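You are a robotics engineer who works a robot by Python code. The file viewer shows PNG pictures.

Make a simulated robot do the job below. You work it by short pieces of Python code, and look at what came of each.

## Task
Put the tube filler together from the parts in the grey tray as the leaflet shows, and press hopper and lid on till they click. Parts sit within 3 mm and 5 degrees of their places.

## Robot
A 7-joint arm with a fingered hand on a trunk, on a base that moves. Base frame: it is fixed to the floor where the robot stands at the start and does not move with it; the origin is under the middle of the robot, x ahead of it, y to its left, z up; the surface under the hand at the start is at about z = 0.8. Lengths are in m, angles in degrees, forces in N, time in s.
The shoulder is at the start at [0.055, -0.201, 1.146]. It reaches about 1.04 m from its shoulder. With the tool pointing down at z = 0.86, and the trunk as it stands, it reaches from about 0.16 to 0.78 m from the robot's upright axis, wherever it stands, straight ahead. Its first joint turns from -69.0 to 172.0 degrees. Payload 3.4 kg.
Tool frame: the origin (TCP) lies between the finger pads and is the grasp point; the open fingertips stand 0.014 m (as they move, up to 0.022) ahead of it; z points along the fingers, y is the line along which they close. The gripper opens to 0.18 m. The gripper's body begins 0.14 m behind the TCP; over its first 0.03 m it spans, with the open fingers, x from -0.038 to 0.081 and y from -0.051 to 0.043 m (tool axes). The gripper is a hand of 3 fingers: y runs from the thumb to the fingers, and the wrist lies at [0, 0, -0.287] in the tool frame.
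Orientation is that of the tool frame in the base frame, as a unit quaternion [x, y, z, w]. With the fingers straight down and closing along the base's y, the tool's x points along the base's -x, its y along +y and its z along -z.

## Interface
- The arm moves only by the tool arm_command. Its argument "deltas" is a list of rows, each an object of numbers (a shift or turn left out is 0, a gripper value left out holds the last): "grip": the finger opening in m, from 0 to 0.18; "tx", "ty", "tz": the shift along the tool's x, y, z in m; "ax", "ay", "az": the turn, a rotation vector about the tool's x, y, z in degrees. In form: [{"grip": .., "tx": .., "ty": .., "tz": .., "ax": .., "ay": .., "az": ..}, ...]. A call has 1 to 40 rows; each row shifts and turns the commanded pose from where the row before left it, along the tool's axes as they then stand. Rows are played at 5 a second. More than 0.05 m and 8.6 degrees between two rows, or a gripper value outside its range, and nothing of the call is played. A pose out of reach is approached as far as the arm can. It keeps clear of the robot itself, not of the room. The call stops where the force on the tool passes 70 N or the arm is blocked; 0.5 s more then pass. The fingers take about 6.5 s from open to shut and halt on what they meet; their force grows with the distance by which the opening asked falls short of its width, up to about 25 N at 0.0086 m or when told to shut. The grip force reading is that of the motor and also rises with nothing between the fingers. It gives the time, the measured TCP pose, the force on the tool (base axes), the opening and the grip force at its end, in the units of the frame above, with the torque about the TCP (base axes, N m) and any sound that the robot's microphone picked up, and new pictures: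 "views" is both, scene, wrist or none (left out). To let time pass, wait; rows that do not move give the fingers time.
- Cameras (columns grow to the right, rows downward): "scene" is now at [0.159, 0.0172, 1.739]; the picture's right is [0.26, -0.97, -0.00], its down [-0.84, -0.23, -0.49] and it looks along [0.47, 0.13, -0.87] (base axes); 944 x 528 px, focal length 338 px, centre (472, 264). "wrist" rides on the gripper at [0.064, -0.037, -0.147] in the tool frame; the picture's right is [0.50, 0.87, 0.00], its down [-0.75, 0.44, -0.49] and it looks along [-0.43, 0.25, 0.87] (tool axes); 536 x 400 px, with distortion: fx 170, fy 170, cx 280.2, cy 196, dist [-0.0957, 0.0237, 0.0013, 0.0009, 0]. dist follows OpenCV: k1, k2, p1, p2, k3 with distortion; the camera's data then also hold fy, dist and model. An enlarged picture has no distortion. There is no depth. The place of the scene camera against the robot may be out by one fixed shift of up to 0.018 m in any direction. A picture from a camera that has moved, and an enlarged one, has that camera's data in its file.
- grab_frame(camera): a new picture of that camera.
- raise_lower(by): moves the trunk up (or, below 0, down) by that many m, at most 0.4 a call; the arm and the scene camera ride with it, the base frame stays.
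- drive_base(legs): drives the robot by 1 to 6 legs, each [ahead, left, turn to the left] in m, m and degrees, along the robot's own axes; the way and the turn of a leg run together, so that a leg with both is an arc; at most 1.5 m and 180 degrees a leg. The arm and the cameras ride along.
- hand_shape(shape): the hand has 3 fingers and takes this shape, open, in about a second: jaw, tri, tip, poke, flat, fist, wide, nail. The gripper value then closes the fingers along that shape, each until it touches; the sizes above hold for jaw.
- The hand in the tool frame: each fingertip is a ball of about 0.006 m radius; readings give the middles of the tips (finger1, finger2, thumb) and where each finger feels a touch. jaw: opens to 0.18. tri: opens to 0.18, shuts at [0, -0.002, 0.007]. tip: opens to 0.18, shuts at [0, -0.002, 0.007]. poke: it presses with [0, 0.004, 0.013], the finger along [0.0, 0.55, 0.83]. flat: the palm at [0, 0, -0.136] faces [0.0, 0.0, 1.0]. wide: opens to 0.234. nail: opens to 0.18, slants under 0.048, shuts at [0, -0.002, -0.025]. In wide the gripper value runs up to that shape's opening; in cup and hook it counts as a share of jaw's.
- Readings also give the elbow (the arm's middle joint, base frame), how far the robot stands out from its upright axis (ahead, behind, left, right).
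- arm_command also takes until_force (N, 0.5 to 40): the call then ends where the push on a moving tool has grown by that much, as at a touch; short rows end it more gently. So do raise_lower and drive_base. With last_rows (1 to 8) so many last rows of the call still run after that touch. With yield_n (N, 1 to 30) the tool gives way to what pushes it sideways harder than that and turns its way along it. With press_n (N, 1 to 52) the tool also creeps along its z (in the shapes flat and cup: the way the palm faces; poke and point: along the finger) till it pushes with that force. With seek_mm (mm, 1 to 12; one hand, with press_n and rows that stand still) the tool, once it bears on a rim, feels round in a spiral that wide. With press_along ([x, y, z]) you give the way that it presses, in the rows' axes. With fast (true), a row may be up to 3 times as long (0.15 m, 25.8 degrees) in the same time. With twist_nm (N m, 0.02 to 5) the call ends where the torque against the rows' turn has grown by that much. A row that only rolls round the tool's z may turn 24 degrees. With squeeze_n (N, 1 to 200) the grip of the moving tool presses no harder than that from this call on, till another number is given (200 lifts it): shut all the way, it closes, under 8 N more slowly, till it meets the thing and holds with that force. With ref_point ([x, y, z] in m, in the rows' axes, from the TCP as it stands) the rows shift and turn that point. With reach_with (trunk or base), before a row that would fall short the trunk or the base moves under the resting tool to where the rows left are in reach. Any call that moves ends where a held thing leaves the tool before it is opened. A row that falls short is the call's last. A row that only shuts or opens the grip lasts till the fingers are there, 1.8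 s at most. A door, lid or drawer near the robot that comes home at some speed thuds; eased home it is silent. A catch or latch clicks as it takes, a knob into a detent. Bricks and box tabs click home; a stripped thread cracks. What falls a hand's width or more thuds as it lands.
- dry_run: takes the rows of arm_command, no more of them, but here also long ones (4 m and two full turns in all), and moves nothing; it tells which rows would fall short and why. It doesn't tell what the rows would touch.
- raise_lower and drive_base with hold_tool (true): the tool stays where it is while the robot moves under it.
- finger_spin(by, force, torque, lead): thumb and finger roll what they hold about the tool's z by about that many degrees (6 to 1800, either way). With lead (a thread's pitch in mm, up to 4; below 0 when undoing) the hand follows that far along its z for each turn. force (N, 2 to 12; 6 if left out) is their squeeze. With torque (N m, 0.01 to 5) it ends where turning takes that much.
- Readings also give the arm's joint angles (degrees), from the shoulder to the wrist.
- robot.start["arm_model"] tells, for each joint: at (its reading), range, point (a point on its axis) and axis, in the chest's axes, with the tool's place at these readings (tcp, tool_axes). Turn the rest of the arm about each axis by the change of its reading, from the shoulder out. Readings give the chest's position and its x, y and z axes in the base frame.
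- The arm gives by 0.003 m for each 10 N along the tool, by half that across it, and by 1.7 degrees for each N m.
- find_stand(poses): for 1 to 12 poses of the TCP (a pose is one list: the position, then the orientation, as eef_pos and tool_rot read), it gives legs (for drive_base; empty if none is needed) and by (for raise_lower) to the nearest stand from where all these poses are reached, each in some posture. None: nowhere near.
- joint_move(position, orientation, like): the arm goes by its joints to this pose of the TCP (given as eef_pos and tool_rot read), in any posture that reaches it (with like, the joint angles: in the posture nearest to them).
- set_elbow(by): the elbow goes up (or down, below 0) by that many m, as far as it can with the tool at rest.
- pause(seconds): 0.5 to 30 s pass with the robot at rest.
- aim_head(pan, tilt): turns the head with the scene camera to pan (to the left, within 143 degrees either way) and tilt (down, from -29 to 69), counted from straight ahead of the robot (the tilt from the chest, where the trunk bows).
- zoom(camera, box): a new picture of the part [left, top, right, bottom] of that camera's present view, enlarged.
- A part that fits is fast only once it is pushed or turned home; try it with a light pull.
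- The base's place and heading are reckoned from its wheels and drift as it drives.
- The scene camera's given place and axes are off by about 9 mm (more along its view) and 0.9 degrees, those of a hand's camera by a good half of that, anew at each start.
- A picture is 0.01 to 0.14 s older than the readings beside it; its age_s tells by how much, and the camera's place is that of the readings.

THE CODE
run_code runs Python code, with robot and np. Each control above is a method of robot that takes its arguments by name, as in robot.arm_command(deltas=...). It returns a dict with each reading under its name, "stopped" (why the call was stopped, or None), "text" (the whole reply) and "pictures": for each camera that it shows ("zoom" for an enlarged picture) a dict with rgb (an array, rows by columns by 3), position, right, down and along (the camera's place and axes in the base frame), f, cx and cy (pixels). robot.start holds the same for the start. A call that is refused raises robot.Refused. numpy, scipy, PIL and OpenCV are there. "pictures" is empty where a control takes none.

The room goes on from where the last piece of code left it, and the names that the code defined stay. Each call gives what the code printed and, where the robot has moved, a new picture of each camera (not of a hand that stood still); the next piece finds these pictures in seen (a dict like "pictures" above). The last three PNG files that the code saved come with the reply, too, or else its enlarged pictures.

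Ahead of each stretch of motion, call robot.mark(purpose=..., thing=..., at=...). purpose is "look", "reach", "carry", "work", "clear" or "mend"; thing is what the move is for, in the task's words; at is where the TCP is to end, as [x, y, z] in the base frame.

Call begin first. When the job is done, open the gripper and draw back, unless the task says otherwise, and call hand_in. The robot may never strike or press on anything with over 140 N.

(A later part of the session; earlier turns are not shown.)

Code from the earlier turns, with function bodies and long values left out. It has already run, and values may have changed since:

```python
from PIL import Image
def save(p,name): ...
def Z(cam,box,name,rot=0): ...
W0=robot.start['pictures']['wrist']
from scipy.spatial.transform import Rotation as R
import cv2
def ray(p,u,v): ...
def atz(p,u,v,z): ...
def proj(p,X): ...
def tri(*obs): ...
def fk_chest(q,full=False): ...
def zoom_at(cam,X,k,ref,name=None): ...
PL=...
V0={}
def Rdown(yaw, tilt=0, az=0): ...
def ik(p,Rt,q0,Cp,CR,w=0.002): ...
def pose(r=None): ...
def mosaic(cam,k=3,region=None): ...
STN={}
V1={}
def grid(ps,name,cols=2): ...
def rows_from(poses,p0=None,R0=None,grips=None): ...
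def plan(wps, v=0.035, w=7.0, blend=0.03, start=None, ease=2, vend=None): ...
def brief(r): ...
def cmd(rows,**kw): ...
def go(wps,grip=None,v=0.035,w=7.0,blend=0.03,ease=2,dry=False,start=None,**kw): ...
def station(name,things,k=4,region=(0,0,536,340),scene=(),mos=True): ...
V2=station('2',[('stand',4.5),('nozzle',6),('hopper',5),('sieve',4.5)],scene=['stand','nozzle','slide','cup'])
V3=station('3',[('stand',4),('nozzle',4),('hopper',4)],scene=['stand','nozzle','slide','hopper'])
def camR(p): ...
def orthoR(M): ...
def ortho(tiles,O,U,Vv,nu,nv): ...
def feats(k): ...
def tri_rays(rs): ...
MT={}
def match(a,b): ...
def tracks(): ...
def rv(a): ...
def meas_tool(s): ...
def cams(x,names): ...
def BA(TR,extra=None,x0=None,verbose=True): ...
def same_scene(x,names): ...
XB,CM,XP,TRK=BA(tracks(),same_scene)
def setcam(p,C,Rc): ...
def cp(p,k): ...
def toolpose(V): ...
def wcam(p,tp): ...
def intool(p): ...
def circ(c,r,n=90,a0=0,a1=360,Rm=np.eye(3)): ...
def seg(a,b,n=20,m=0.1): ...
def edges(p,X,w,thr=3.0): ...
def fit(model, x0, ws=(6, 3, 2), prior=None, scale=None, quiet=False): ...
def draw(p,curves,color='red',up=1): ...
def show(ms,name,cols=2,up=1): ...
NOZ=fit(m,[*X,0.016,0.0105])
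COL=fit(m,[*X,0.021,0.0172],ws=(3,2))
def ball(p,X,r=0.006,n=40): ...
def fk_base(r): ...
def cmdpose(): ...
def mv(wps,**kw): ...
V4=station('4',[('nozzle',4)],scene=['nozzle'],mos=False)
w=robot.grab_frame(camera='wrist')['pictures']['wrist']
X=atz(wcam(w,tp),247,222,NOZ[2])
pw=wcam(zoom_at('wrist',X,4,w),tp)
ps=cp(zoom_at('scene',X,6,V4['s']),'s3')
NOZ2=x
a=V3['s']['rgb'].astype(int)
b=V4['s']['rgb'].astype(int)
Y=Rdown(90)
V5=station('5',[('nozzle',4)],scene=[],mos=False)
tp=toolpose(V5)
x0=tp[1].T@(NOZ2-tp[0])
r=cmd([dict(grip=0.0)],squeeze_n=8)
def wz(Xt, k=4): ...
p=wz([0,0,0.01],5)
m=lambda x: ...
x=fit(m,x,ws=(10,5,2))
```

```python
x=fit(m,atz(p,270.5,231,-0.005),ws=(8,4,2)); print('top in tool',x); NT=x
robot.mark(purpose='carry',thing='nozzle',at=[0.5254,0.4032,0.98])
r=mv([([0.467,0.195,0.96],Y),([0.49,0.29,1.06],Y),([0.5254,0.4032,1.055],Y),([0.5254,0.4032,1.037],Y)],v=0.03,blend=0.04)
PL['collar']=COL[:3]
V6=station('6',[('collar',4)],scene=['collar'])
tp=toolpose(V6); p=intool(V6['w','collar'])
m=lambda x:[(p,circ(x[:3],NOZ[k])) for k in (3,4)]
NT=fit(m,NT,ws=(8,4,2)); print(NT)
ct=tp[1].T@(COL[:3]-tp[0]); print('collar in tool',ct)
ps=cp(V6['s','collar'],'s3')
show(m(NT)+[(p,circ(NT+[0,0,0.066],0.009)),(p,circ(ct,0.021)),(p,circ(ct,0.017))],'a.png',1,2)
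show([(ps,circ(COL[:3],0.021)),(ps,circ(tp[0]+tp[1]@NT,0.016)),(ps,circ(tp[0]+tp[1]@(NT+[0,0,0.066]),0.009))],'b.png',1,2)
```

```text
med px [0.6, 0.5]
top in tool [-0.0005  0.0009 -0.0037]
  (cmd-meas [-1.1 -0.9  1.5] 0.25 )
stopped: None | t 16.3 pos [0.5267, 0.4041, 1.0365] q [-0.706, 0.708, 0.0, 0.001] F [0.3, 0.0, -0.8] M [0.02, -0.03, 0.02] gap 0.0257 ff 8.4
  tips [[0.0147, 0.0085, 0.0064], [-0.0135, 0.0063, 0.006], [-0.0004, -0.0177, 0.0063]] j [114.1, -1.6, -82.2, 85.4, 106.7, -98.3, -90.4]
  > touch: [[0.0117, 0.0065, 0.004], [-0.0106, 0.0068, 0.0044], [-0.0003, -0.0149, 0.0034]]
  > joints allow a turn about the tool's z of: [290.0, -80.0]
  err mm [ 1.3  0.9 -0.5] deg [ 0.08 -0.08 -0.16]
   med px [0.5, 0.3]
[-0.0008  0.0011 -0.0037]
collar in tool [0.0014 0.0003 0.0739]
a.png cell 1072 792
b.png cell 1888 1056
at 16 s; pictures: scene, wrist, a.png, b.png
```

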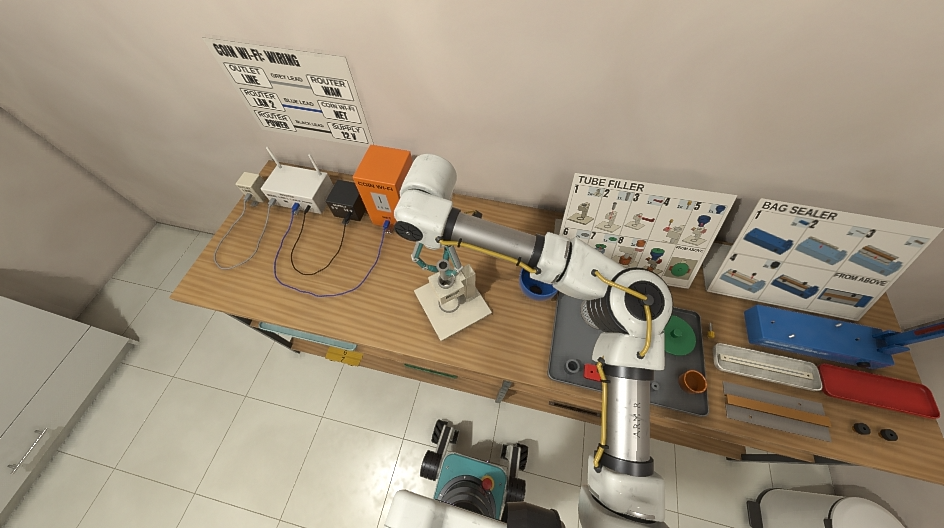

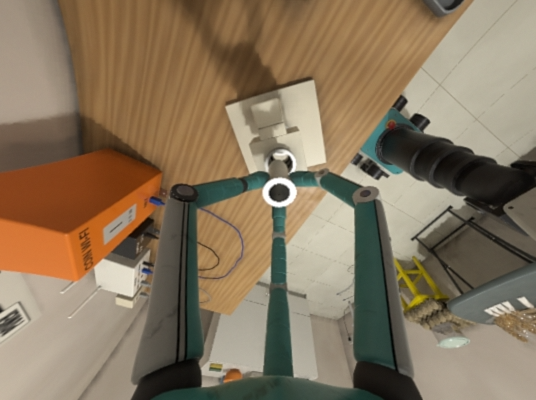

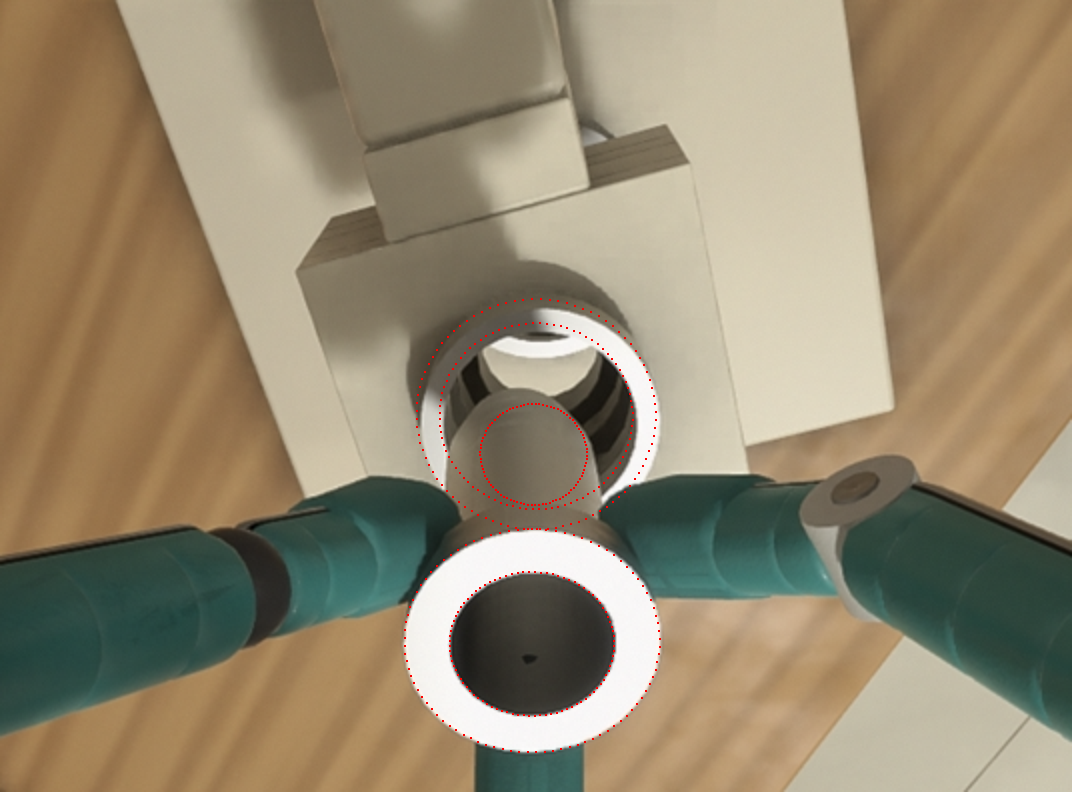

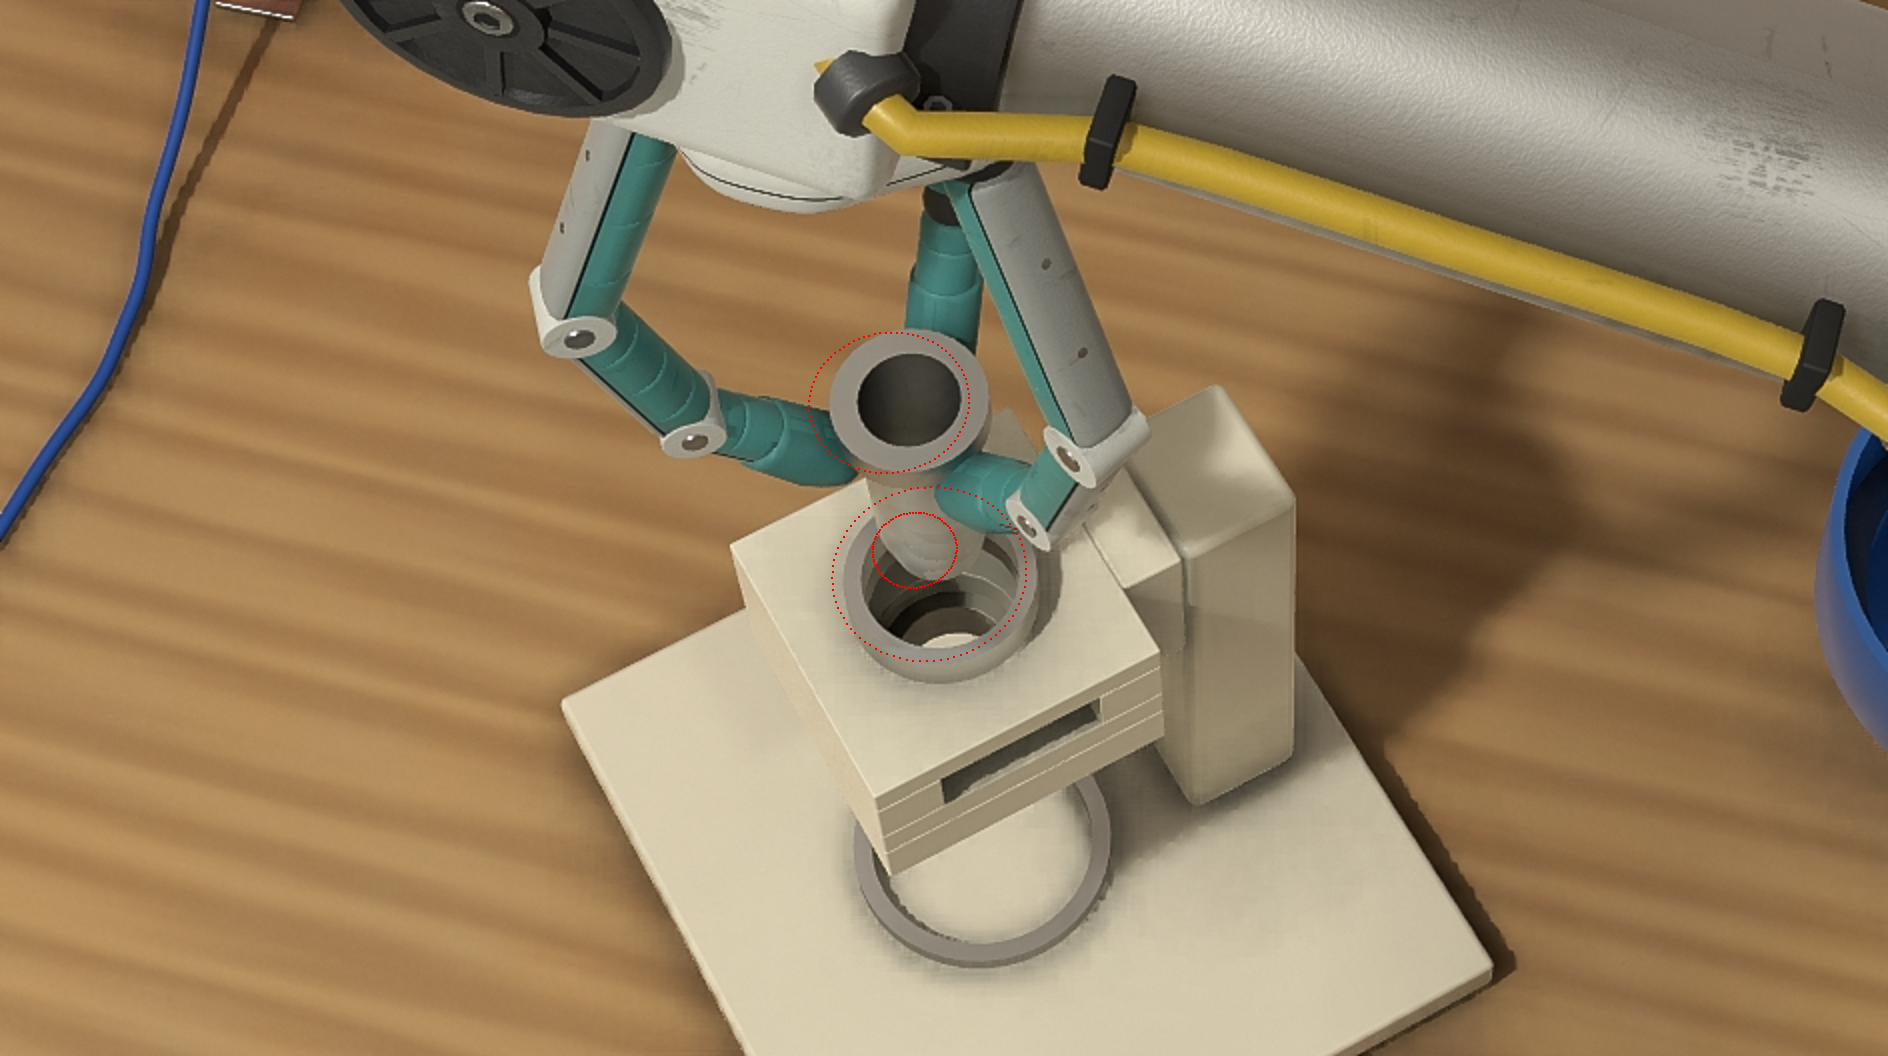

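```python
feats('w6')
for a in ['w1','w2','w3','s2','s3','w0']: match(a,'w6')
print({k:len(v) for k,v in MT.items() if 'w6' in k})
def dvec(p,u,v):
    d=np.array([(u-p['cx'])/p['f'],(v-p['cy'])/p['f'],1]); return d/np.linalg.norm(d)
# hand-picked corners of the stand: w0,w1,w2,s0,s2,w6
pk=[('w0',V0['w','stand']),('w1',V1['w','stand']),('w2',V2['w','stand']),('s0',V0['s','stand']),('s2',V2['s','stand']),('w6',V6['w','collar'])]
MAN=dict(
 h_near_back=[(223,235),(202,230),(223,221),(529,229),(568,247),(345.5,82.5)],
 h_near_front=[(349,211),(330,204),(351,276),(383,297),(426,320),None],
 h_far_front=[(355,300),(357,311),(282,349.5),(328.5,178),(355,194.5),None],
 h_far_back=[(239,321),(231,337),(168,299.5),(471.5,113.5),(494,126),(148,135.5)],
 hb_near_back=[(208,189),(197,188),(247,161),(550,273),(572,287),(333,62)],
 hb_near_front=[(323,166),(322,161),(355,216),(410,339),(435,359),None],
 slot_tb=[(249,223),(229,217),(261,221),(508,262),(540,281),None],
 slot_tf=[(317,209),(301,202),(327,252),(429,302),(462,323),None],
 slot_bb=[(244,208),(227,205),(266,204),None,None,None],
 plate_nb=[(75,53),(83,54),None,(745,399),None,None],
 plate_nf=[None,None,(458,91),None,None,(446,204.5)],
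 plate_ff=[None,(402,235),None,(304,269),(272,273),None],
 col_top1=[(160,312),(143,327),(104,242),(574,102),(599,114),None],
)
MAN['slot_tb'][3:5]=[(503,251),(538,269)];MAN['slot_tf'][3:5]=[(422,289),(459,310)];MAN['slot_bb'][3:5]=[(508,262),(540,281)]
CM['w6']=(lambda q:(q['position'],camR(q)))(wcam(V6['w'],toolpose(V6)))
for n,o in MAN.items():
    print(n,tri(*[(cp(p,k),*uv) for (k,p),uv in zip(pk,o) if uv and k!='w6']))
```

```text
{('w1', 'w6'): 31, ('w2', 'w6'): 29, ('w3', 'w6'): 19, ('s2', 'w6'): 23, ('s3', 'w6'): 20, ('w0', 'w6'): 34}
h_near_back (array([0.5272, 0.3559, 0.9486]), [0.001, 0.0024, 0.0036, 0.0009, 0.0008])
h_near_front (array([0.4766, 0.4036, 0.9516]), [0.001, 0.0012, 0.0007, 0.0003, 0.0005])
h_far_front (array([0.5251, 0.4519, 0.9527]), [0.0004, 0.0003, 0.0004, 0.0003, 0.0004])
h_far_back (array([0.5737, 0.4027, 0.9527]), [0.0005, 0.0002, 0.0002, 0.0004, 0.0004])
hb_near_back (array([0.5249, 0.3538, 0.909 ]), [0.0004, 0.001, 0.0002, 0.0004, 0.001])
hb_near_front (array([0.4764, 0.4034, 0.9083]), [0.0004, 0.0007, 0.0004, 0.0004, 0.0004])
slot_tb (array([0.5148, 0.3658, 0.9435]), [0.0002, 0.0012, 0.0003, 0.0008, 0.0008])
slot_tf (array([0.4876, 0.3931, 0.9435]), [0.0003, 0.0003, 0.0008, 0.0005, 0.0007])
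slot_bb (array([0.5143, 0.3653, 0.932 ]), [0.0007, 0.0005, 0.0005, 0.0008, 0.0009])
plate_nb (array([0.5269, 0.2725, 0.8088]), [0.0008, 0.0005, 0.0013])
plate_nf (array([0.41  , 0.4119, 0.7842]), [0.0])
plate_ff (array([0.5365, 0.5188, 0.8081]), [0.0006, 0.0006, 0.0001])
col_top1 (array([0.5931, 0.3594, 0.9503]), [0.0007, 0.0004, 0.0006, 0.0006, 0.0003])
at 16 s; pictures: none, as the robot has not moved
```

```python
MAN['h_near_back'][2]=None
MANT=[[(k,dvec(p,*uv)) for (k,p),uv in zip(pk,o) if uv] for n,o in MAN.items()]
def tipprior(x,names):
    return same_scene(x,names)+[(x[2]-0.002)/0.0015]
XB,CM,XP,TRK=BA(tracks()+MANT,tipprior,XB)
def SF(x): return np.array([x[0],x[1],x[2]]),R.from_euler('z',x[3]).as_matrix()
def stand_curves(x,d,side=True):
    o,Rm=SF(x); a,b,zt,sw,s1,s0,zb=d
    T=lambda P:o+np.array(P,float)@Rm.T
    c=[circ(o,0.021),circ(o,0.017)]
    K=[[-a,-b,zt],[-a,b,zt],[a,b,zt],[a,-b,zt]]
    c+=[T(seg(K[i],K[(i+1)%4],30,.05)) for i in range(4)]
    if side:
        c+=[T(seg([-a,-sw,s1],[-a,sw,s1])),T(seg([-a,-sw,s0],[-a,sw,s0])),T(seg([-a,-sw,s0],[-a,-sw,s1],6,.2)),T(seg([-a,sw,s0],[-a,sw,s1],6,.2)),T(seg([-a,-b,zb],[-a,b,zb]))]
    return c
pics=[cp(p,k) for k,p in pk]
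def rotcam(p,r2,t=np.zeros(3)): return setcam(p,p['position']+t,camR(p)@rv([r2[0],r2[1],r2[2] if len(r2)>2 else 0]))
for p in pics: edges(p,circ(COL[:3],0.02),2)
def m(x):
    return [(q,c) for i,p in enumerate(pics) for q in [rotcam(p,x[11+2*i:13+2*i])] for c in stand_curves(x[:4],x[4:11],side=(i!=5))]
x0=np.r_[COL[:3],np.radians(44.7),0.0345,0.0345,-0.010,0.019,-0.0195,-0.031,-0.054,np.zeros(12)]
xs=fit(m,x0,ws=(4,2,1.5),prior=lambda x:x[11:]/0.0003,quiet=True)
STX=xs[:4].copy(); STD=xs[4:11].copy(); print(STX[:3],np.degrees(STX[3]),STD,xs[11:]*1000)
ms=m(xs); show([x for x in ms if x[0]['rgb'].shape[1]==536],'a.png')
```

```text
tracks 1139 rms 0.0004463470569000907 {'w0': 546, 's0': 516, 'w1': 443, 's1': 402, 'w2': 253, 's2': 398, 'w3': 35, 's3': 285, 'w6': 43}
wrist t [ 4.9375 -2.1348  1.9946] [0.7484 0.7327 1.3953] r [-0.7804  0.1724 -0.2492] [0.0768 0.1165 0.1398]
scene t [ 8.7878 -0.7719  9.205 ] [1.4317 1.3338 1.7291] r [-0.1733 -0.1333  0.0265]
base0 [0.0005 0.0048 0.0023]
  w0 [-0.1  0.5  0.3] [-0.06 -0.01 -0.03]
  s0 [ 0.1 -0.4 -0.1] [ 0.01  0.01 -0.05]
  w1 [-0.2 -0.5 -0.1] [ 0.02 -0.01 -0.02]
  s1 [ 0.1 -0.2  0.2] [0.02 0.01 0.05]
  w2 [ 0.4  0.3 -0.4] [ 0.05 -0.01 -0.01]
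  s2 [-0.3 -0.   0.3] [ 0.01 -0.01  0.01]
  w3 [-0.2 -0.  -0. ] [ 0.08 -0.02  0.07]
  s3 [ 0.1  0.7 -0.3] [-0.03 -0.01 -0.01]
  w6 [ 0.  -0.2  0.1] [-0.09  0.07  0.02]
[0.5247 0.4028 0.9631] 44.822691259574334 [ 0.035   0.0351 -0.0104  0.0195 -0.0177 -0.0293 -0.0546] [-0.23    0.364  -0.1228  0.1256 -0.2899  0.1163 -0.2717  0.1683 -0.174   0.3398  0.2989  0.0027]
a.png cell 536 396
at 16 s; pictures: a.png
```

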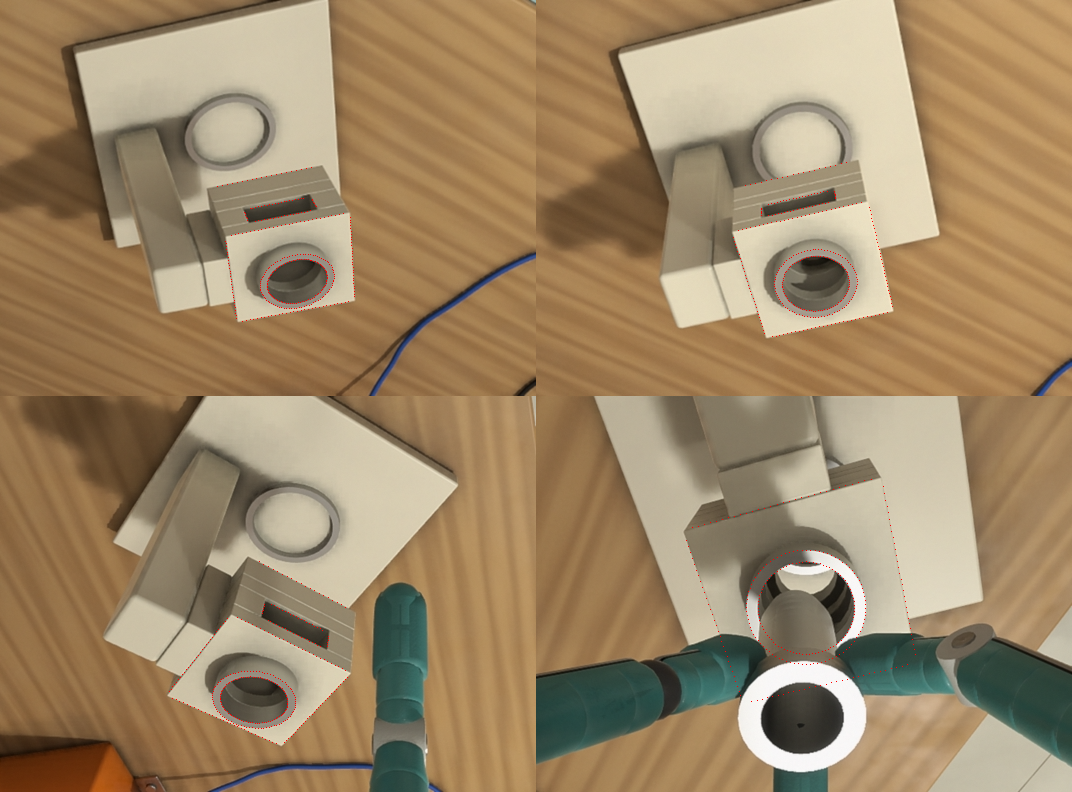

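```python
def regscene(p,side=True,ws=(8,4,2),sel=None):
    q=cp(p,'s3'); edges(q,circ(COL[:3],0.02),2)
    cs=stand_curves(STX,STD,side)
    if sel is not None: cs=[cs[i] for i in sel]
    x=fit(lambda x:[(z,c) for z in [rotcam(q,x)] for c in cs],[0,0],ws=ws,quiet=True); print('scene rot',x*1e3)
    return rotcam(q,x)
def sil(p,A,B,r,n=12):
    A=np.array(A);B=np.array(B); ax=(B-A)/np.linalg.norm(B-A); v=p['position']-A; v-=ax*(v@ax); D=np.linalg.norm(v); v/=D; s=np.cross(ax,v)
    c=r/D; return [seg(A+r*(c*v+k*np.sqrt(1-c*c)*s),B+r*(c*v+k*np.sqrt(1-c*c)*s),n,0) for k in (1,-1)]
ps=regscene(V6['s','collar']); pw=cp(V6['w','collar'],'w6'); tp=toolpose(V6)
def m(x):
    top=x[:3]; ax=np.array([x[3],x[4],-0.066])/0.066
    return [(p,circ(top,NOZ[k])) for p in (pw,ps) for k in (3,4)]+[(pw,c) for c in sil(pw,top+ax*0.035,top+ax*0.052,x[5])]+[(ps,sil(ps,top+ax*0.032,top+ax*0.045,x[5])[0])]
x=fit(m,np.r_[tp[0]+tp[1]@[0,0,-0.0037],0.002,-0.001,0.013],ws=(5,3,2)); print(x, 'top in tool',tp[1].T@(x[:3]-tp[0]),tp[0])
NW=x
show(m(x)+[(p,circ(x[:3]+[x[3],x[4],-0.066],0.008)) for p in (pw,ps)],'a.png',1,2)
```

```text
scene rot [ 0.6234 -2.167 ]
   med px [0.5, 0.3, 0.8, 0.8, 0.2, 0.1, 0.0]
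[ 0.5256  0.4037  1.0412  0.0029 -0.0001  0.0119] top in tool [ 0.0008  0.0001 -0.0045] [0.5257 0.4044 1.0366]
a.png cell 1888 1056
at 16 s; pictures: none, as the robot has not moved
```

```python
Yn=Rdown(90,2.2,180)
robot.mark(purpose='carry',thing='nozzle',at=[0.5248,0.4033,0.979])
r=mv([([0.5248,0.4033,1.02],Yn),([0.5248,0.4033,0.9795],Yn)],v=0.006,blend=0.005,ease=1,until_force=4)
V7=station('7',[('collar',4)],scene=['collar'],mos=False)
tp=toolpose(V7); pw=wcam(V7['w','collar'],tp); ps=regscene(V7['s','collar'])
m=lambda x:[(p,circ(x[:3],NOZ[k])) for p in (pw,ps) for k in (3,4)]
x=fit(m,tp[0]+tp[1]@[0.0008,0,-0.0045],ws=(8,4,2)); print(x)
show(m(x)+[(p,c) for p in (pw,ps) for c in stand_curves(STX,STD,False)],'a.png',2)
```

```text
stopped: None | t 19.1 pos [0.5248, 0.4043, 0.9815] q [-0.706, 0.708, 0.013, -0.011] F [0.4, 0.0, 2.4] M [0.02, -0.02, 0.02] gap 0.0254 ff 8.4
  tips [[0.0147, 0.0085, 0.0064], [-0.0132, 0.0076, 0.0064], [0.0001, -0.016, 0.0062]] j [109.3, -1.1, -85.4, 87.2, 104.3, -94.7, -90.2]
  > touch: [[0.0118, 0.0062, 0.0043], [-0.0116, 0.0062, 0.0042], [0.0013, -0.0149, 0.0062]]
  > joints allow a turn about the tool's z of: [290.0, -80.0]
  err mm [0. 1. 2.] deg [ 0.16 -0.26 -0.17]
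scene rot [-0.1938 -2.6093]
   med px [0.3, 0.2, 0.3, 0.2]
[0.5244 0.4038 0.9853]
a.png cell 944 528
at 19 s; pictures: scene, wrist, a.png
```

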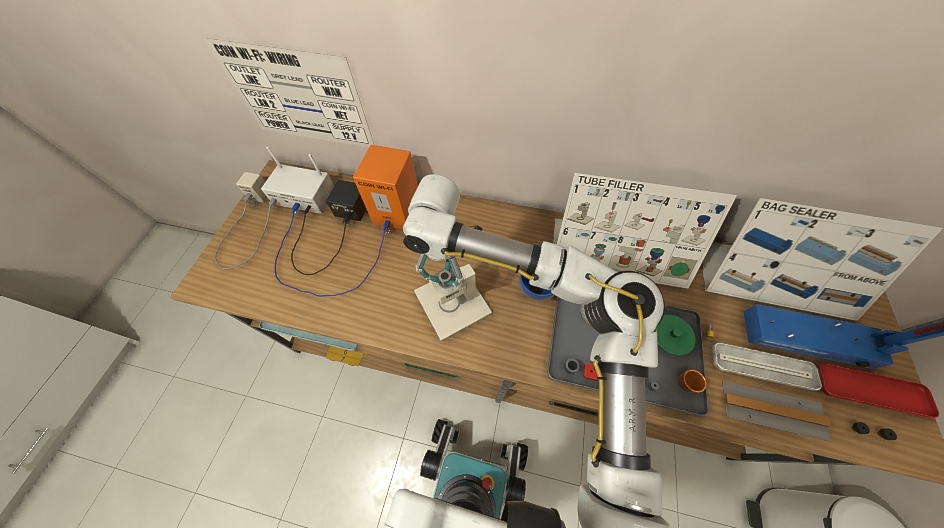

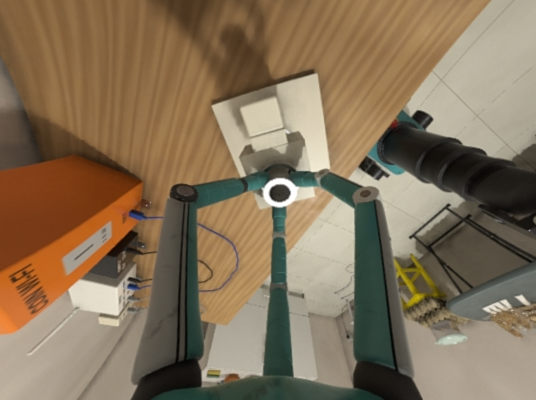

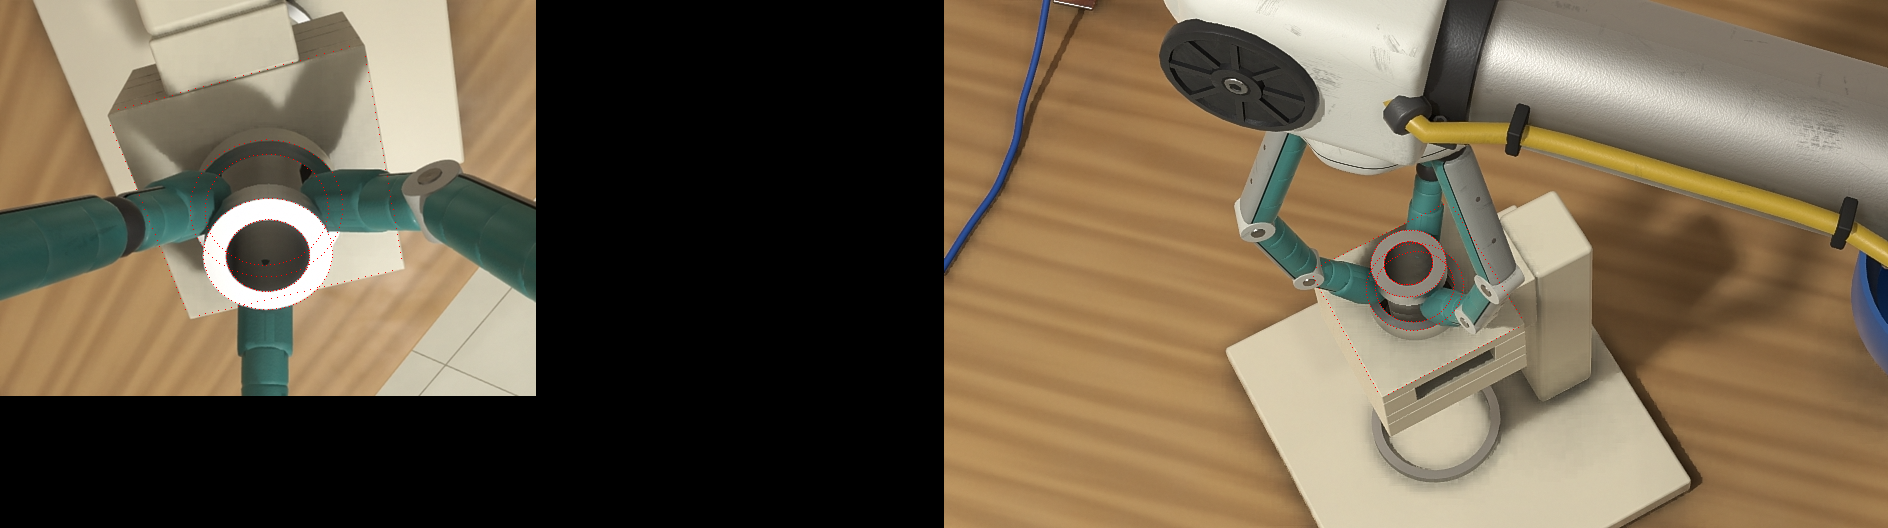

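```python
def wrow(d,**kw):
    t=pose()[1].T@np.array(d,float); return dict(tx=float(t[0]),ty=float(t[1]),tz=float(t[2]),**kw)
robot.mark(purpose='clear',thing='nozzle',at=[0.525,0.403,0.982])
r=cmd([wrow([0.0002,-0.001,0.0015]),dict(grip=0.042)])
V8=station('8',[('collar',4)],scene=['collar','slide'],mos=False)
grid([V8['w','collar'],V8['s','collar']],'a.png')
```

```text
stopped: None | t 20.5 pos [0.5251, 0.4023, 0.9808] q [-0.706, 0.708, 0.014, -0.012] F [-0.1, -0.5, 0.5] M [0.0, -0.01, 0.03] gap 0.0431 ff 0.1
  tips [[0.023, 0.0144, 0.0071], [-0.0246, 0.0143, 0.0067], [0.0003, -0.0272, 0.0066]] j [109.3, -0.9, -85.3, 87.4, 104.3, -94.8, -90.3]
  > joints allow a turn about the tool's z of: [290.0, -80.0]
a.png cell 944 528
at 21 s; pictures: scene, wrist, a.png
```

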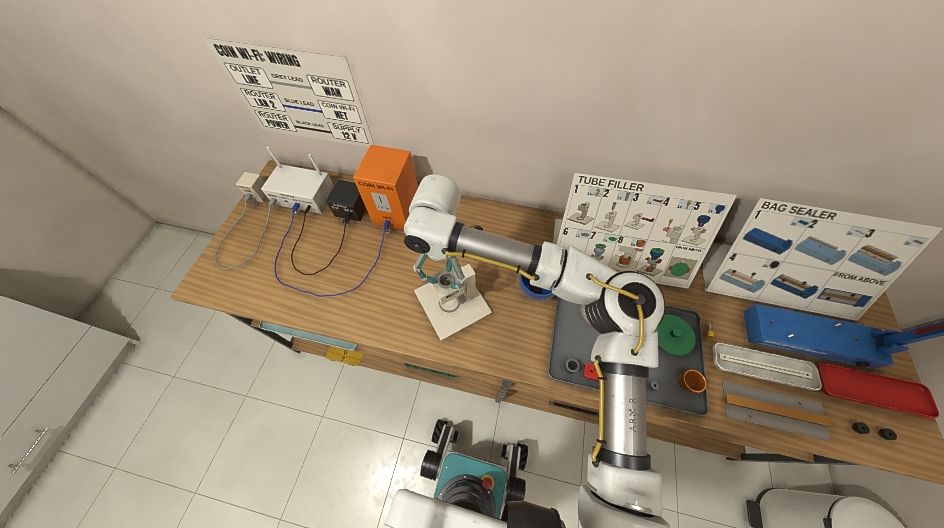

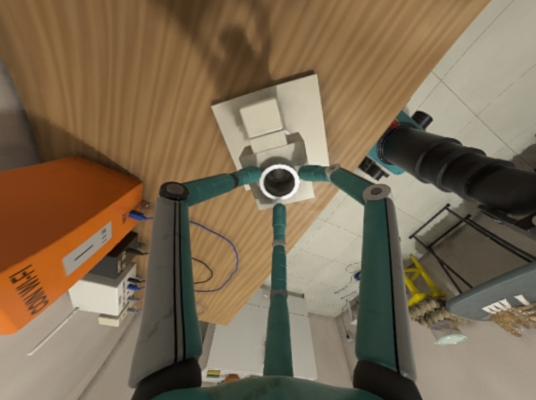

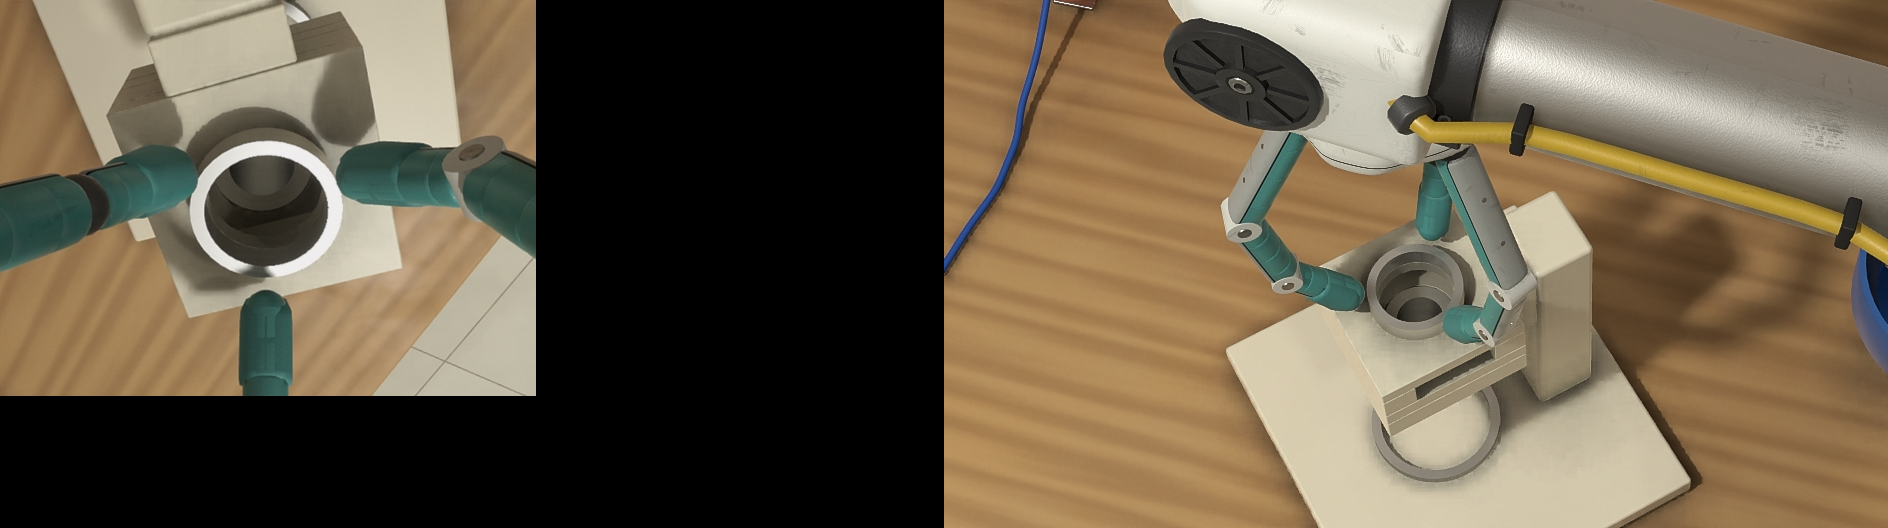

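```python
tp=toolpose(V8); pw=wcam(zoom_at('wrist',COL[:3],6,V8['w']),tp); ps=regscene(V8['s','collar'])
m=lambda x:[(pw,circ([STX[0],STX[1],x[0]],0.0103,30,70,170)),(ps,circ([STX[0],STX[1],x[0]],0.0103,30,-20,80))]
x=fit(m,[0.933],ws=(5,3,2)); print('nozzle top z',x)
sl=[cp(V0['w','slide'],'w0'),cp(V1['w','slide'],'w1'),cp(V0['s','slide'],'s0'),cp(V1['s','slide'],'s1'),cp(V3['s','slide'],'s3')]
w3t=[t for t in STN['w3']['tiles'] if (lambda uv:0<uv[0]<536 and 0<uv[1]<396)(proj(t,np.array([0.425,-0.035,0.81]))[0])]
sl.append(cp(w3t[0],'w3'))
print('small',tri((sl[0],363,258.5),(sl[1],377,266.5)),'big',tri((sl[0],253,198),(sl[1],252,197)))
print('blk',tri((sl[0],153,115),(sl[1],111,93)),tri((sl[0],133,176),(sl[1],107,170)),tri((sl[0],188,136),(sl[1],151,119)),tri((sl[0],168,197),(sl[1],148,190)))
print('root',tri((sl[0],207,133),(sl[1],189,124)),tri((sl[0],185,196),(sl[1],182,196)))
grid([cv2.resize(p['rgb'],None,fx=1.7,fy=1.7,interpolation=cv2.INTER_CUBIC) if p['rgb'].shape[1]==536 else p['rgb'] for p in (sl[1],sl[5],sl[2],sl[4])],'a.png')
```

```text
scene rot [-0.1979 -2.6429]
   med px [0.2, 1.4]
nozzle top z [0.93]
small (array([ 0.4328, -0.0252,  0.8132]), [0.0, 0.0]) big (array([ 0.4342, -0.0932,  0.8131]), [0.0002, 0.0002])
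blk (array([ 0.4168, -0.1478,  0.8383]), [0.0005, 0.0005]) (array([ 0.4535, -0.1498,  0.833 ]), [0.0015, 0.0015]) (array([ 0.4173, -0.1284,  0.8392]), [0.001, 0.001]) (array([ 0.4528, -0.1295,  0.834 ]), [0.0005, 0.0005])
root (array([ 0.4157, -0.1266,  0.8152]), [0.0005, 0.0005]) (array([ 0.4534, -0.1275,  0.8119]), [0.0, 0.0])
a.png cell 944 673
at 21 s; pictures: a.png
```

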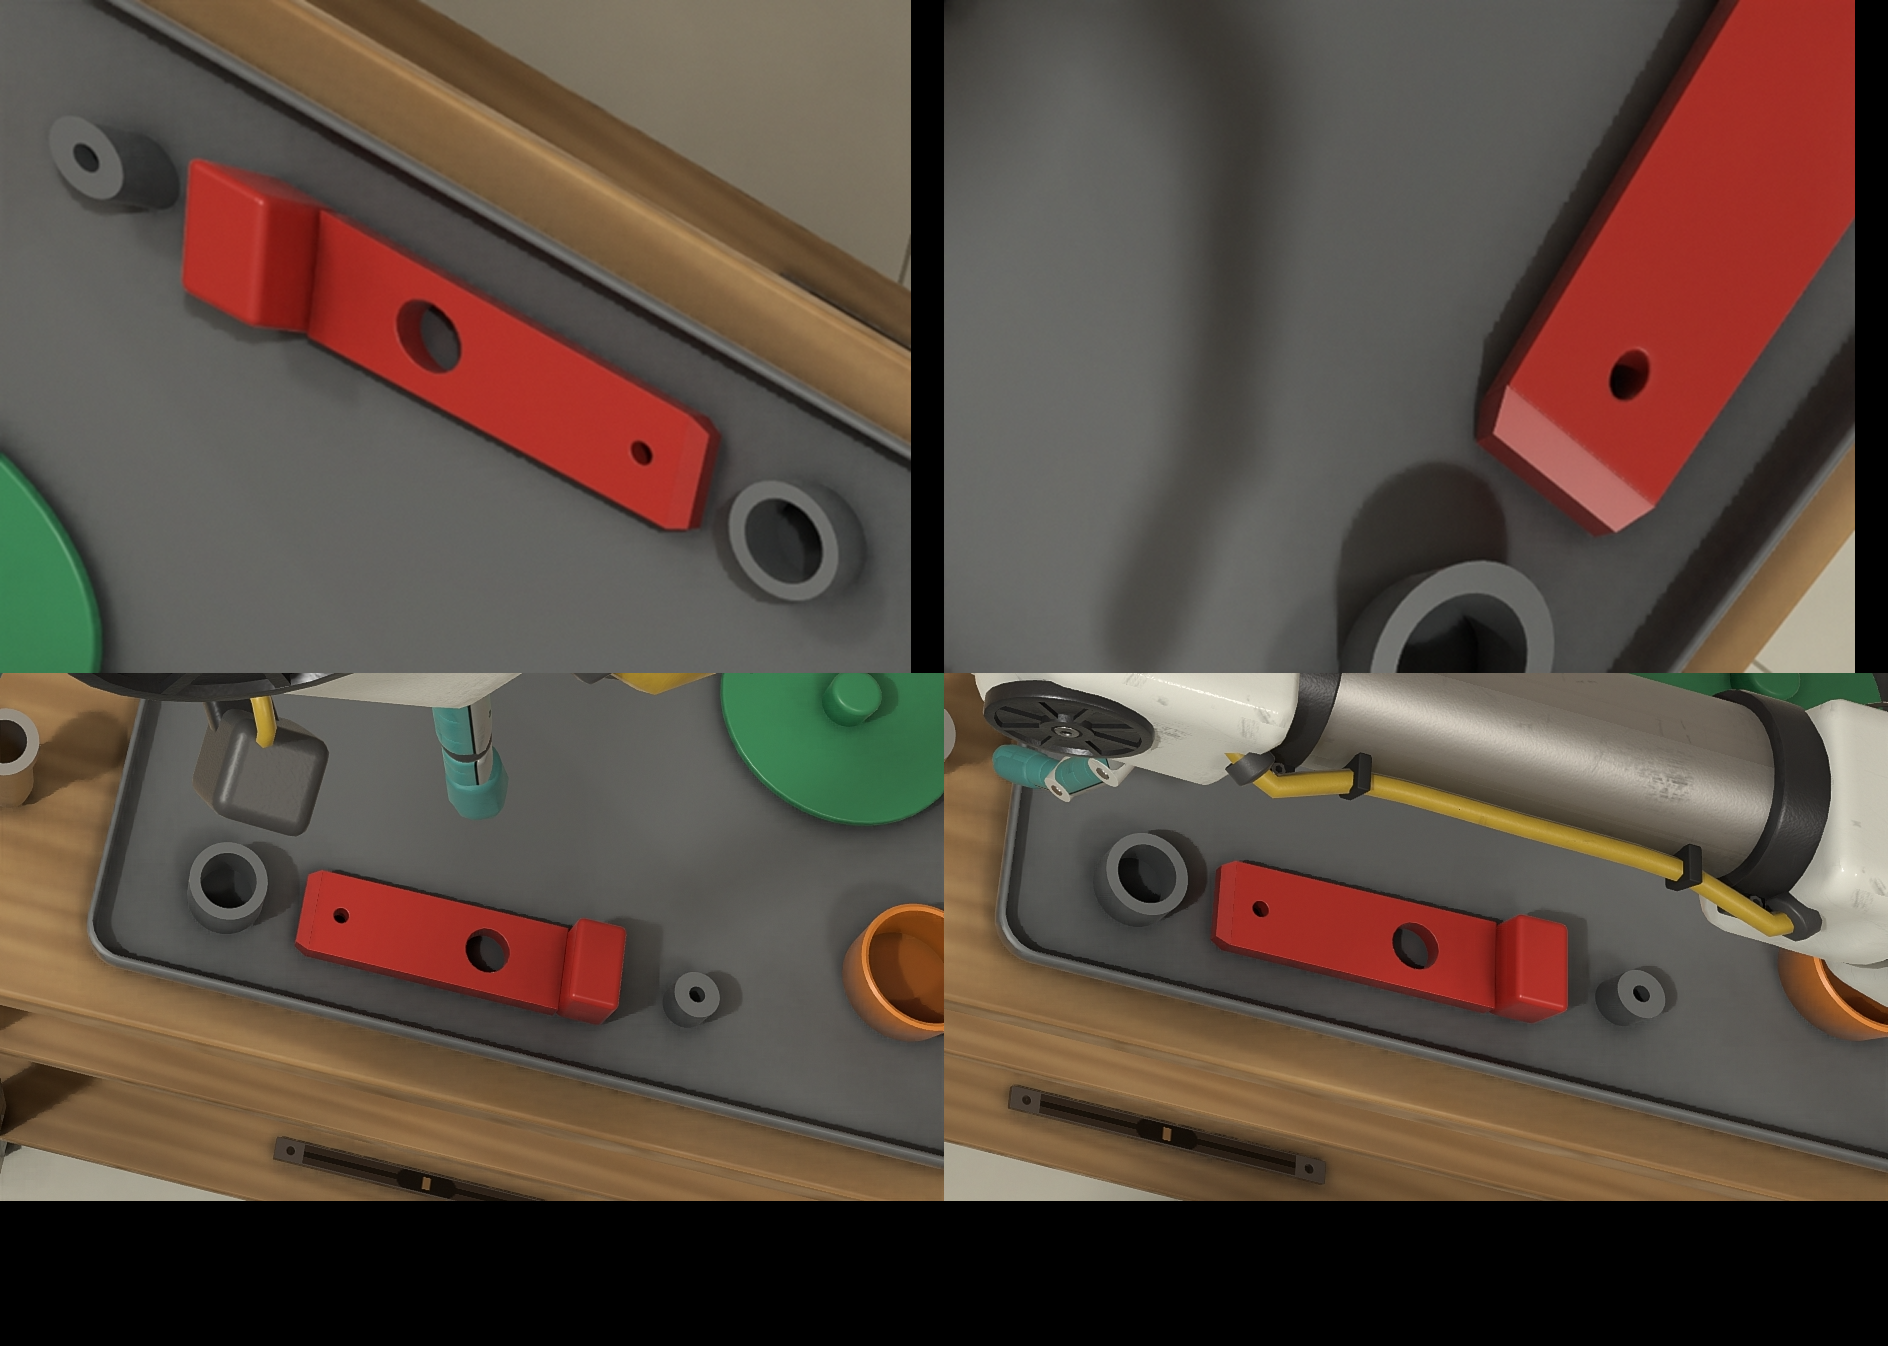

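```python
def SLF(x): return np.array(x[:3]),R.from_euler('ZYX',x[3:6]).as_matrix()
def slide_curves(x,d,which=None):
    o,Rm=SLF(x); hw,L2,r1,r2,Lc=d; T=lambda P:o+np.array(P,float)@Rm.T
    c=dict(big=T(circ([0,0,0],r1,40)),small=T(circ([L2,0,0],r2,24)),left=T(seg([-0.033,hw,0],[Lc,hw,0],40,.03)),right=T(seg([-0.033,-hw,0],[Lc,-hw,0],40,.03)),cham=T(seg([Lc,-hw,0],[Lc,hw,0],16)))
    return [c[k] for k in (which or c)]
for p in sl: edges(p,circ(COL[:3],0.02),2)
def m(x): return [(q,c) for i,p in enumerate(sl) for q in [rotcam(p,x[9+2*i:11+2*i])] for c in slide_curves(np.r_[x[:4],0,0],x[4:9])]
xs=fit(m,np.r_[0.4342,-0.0932,0.8131,np.radians(91.2),0.0185,0.068,0.0105,0.004,0.080,np.zeros(12)],ws=(3,2,1.5),prior=lambda x:x[9:]/0.0005,quiet=True)
SLX=np.r_[xs[:4],0,0]; SLD=xs[4:9].copy(); print(SLX[:3],np.degrees(SLX[3]),SLD)
print('holder',tri((sl[0],83,110),(sl[1],50.5,93),(sl[2],697,994-673)))
o,Rm=SLF(SLX)
for n,X in [('tip top r',tri((sl[1],689/1.7,527/1.7),(sl[5],(1493-944)/1.7,434/1.7))[0]),('tip top l',tri((sl[1],711/1.7,437/1.7),(sl[5],(1616-944)/1.7,532/1.7))[0]),('tip bot r',tri((sl[1],700/1.7,528/1.7),(sl[5],(1481-944)/1.7,441/1.7))[0]),
            ('blk fl',tri((sl[1],262/1.7,199/1.7),(sl[2],573,1004-673),(sl[4],1518-944,1002-673))[0]),('blk rl',tri((sl[1],192/1.7,160/1.7),(sl[2],618,1012-673),(sl[4],1566-944,1010-673))[0])]:
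    print(n,Rm.T@(X-o))
# finger 1 joints from the wrist pictures
wt=intool(W0); er=np.array([0.866,0.5,0]); en=np.array([0.5,-0.866,0])
def fj(u,v,off=0.0075):
    o,d=ray(wt,u,v); X=o+d*(off-o@en)/(d@en); return round(X@er*1e3,1),round(X[2]*1e3,1)
print('gap26',fj(366,194),fj(322.5,173)); print('gap44',fj(377,191),fj(334,166.5)); print('gap60',fj(388,190),fj(343,164)); print('gap118',fj(409,187),fj(369,155)); print('gap180',fj(408,187),fj(388,148))
```

```text
[ 0.4348 -0.0933  0.8125] 91.48810794250522 [0.0189 0.068  0.0099 0.0035 0.0801]
holder (array([ 0.4369, -0.1858,  0.8227]), [0.0003, 0.0001, 0.0003])
tip top r [ 0.0855 -0.0156 -0.0038]
tip top l [ 0.0863  0.0158 -0.0019]
tip bot r [ 0.086  -0.0157 -0.0099]
blk fl [-0.0371  0.0188  0.0203]
blk rl [-0.0569  0.0179  0.0201]
gap26 (np.float64(58.3), np.float64(-67.6)) (np.float64(43.7), np.float64(-21.5))
gap44 (np.float64(63.7), np.float64(-69.1)) (np.float64(53.8), np.float64(-20.2))
gap60 (np.float64(68.1), np.float64(-72.0)) (np.float64(60.3), np.float64(-23.3))
gap118 (np.float64(76.1), np.float64(-76.3)) (np.float64(78.4), np.float64(-28.7))
gap180 (np.float64(75.8), np.float64(-76.0)) (np.float64(90.8), np.float64(-31.7))
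at 21 s; pictures: none, as the robot has not moved
```

```python
o,Rm=SLF(SLX); G=o+Rm@[-0.046,-0.0053,0.0205]; print(G); Ys=Rdown(91.5)
robot.mark(purpose='reach',thing='red slide',at=list(G))
r=mv([([0.523,0.395,1.005],Rdown(90)),([0.49,0.25,1.0],Ys),(G+[0,0.02,0.06],Ys),(G+[0,0,0.025],Ys)],grip=0.043,v=0.04,blend=0.04)
PL['slide']=o+Rm@[0.0,0,0]
V9=station('9',[('slide',3)],scene=['slide'],mos=True)
tp=toolpose(V9); pw=wcam(V9['w','slide'],tp)
def block_curves(x,h=0.021,ins=0.0008):
    o,Rm=SLF(x); K=[[-0.035-ins,-0.019+ins,h],[-0.035-ins,0.019-ins,h],[-0.057+ins,0.019-ins,h],[-0.057+ins,-0.019+ins,h]]
    return [o+seg(K[i],K[(i+1)%4],20,.1)@Rm.T for i in range(4)]
show([(pw,c) for c in slide_curves(SLX,SLD)+block_curves(SLX)],'a.png',1,2)
```

```text
[ 0.4413 -0.1391  0.833 ]
stopped: None | t 24.7 pos [0.4411, -0.1398, 0.8597] q [0.716, -0.698, -0.001, 0.001] F [0.4, -0.3, 0.2] M [-0.01, 0.02, 0.0] gap 0.0435 ff 0.0
  tips [[0.023, 0.0144, 0.0071], [-0.0246, 0.0143, 0.0067], [0.0003, -0.0281, 0.0071]] j [97.6, 80.5, -90.2, 134.5, 90.4, -90.8, -127.3]
  > joints allow a turn about the tool's z of: [300.0, -40.0]
  err mm [-0.2 -0.7  1.7] deg [-0.    0.16 -0.04]
a.png cell 1072 792
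at 25 s; pictures: scene, wrist, a.png
```

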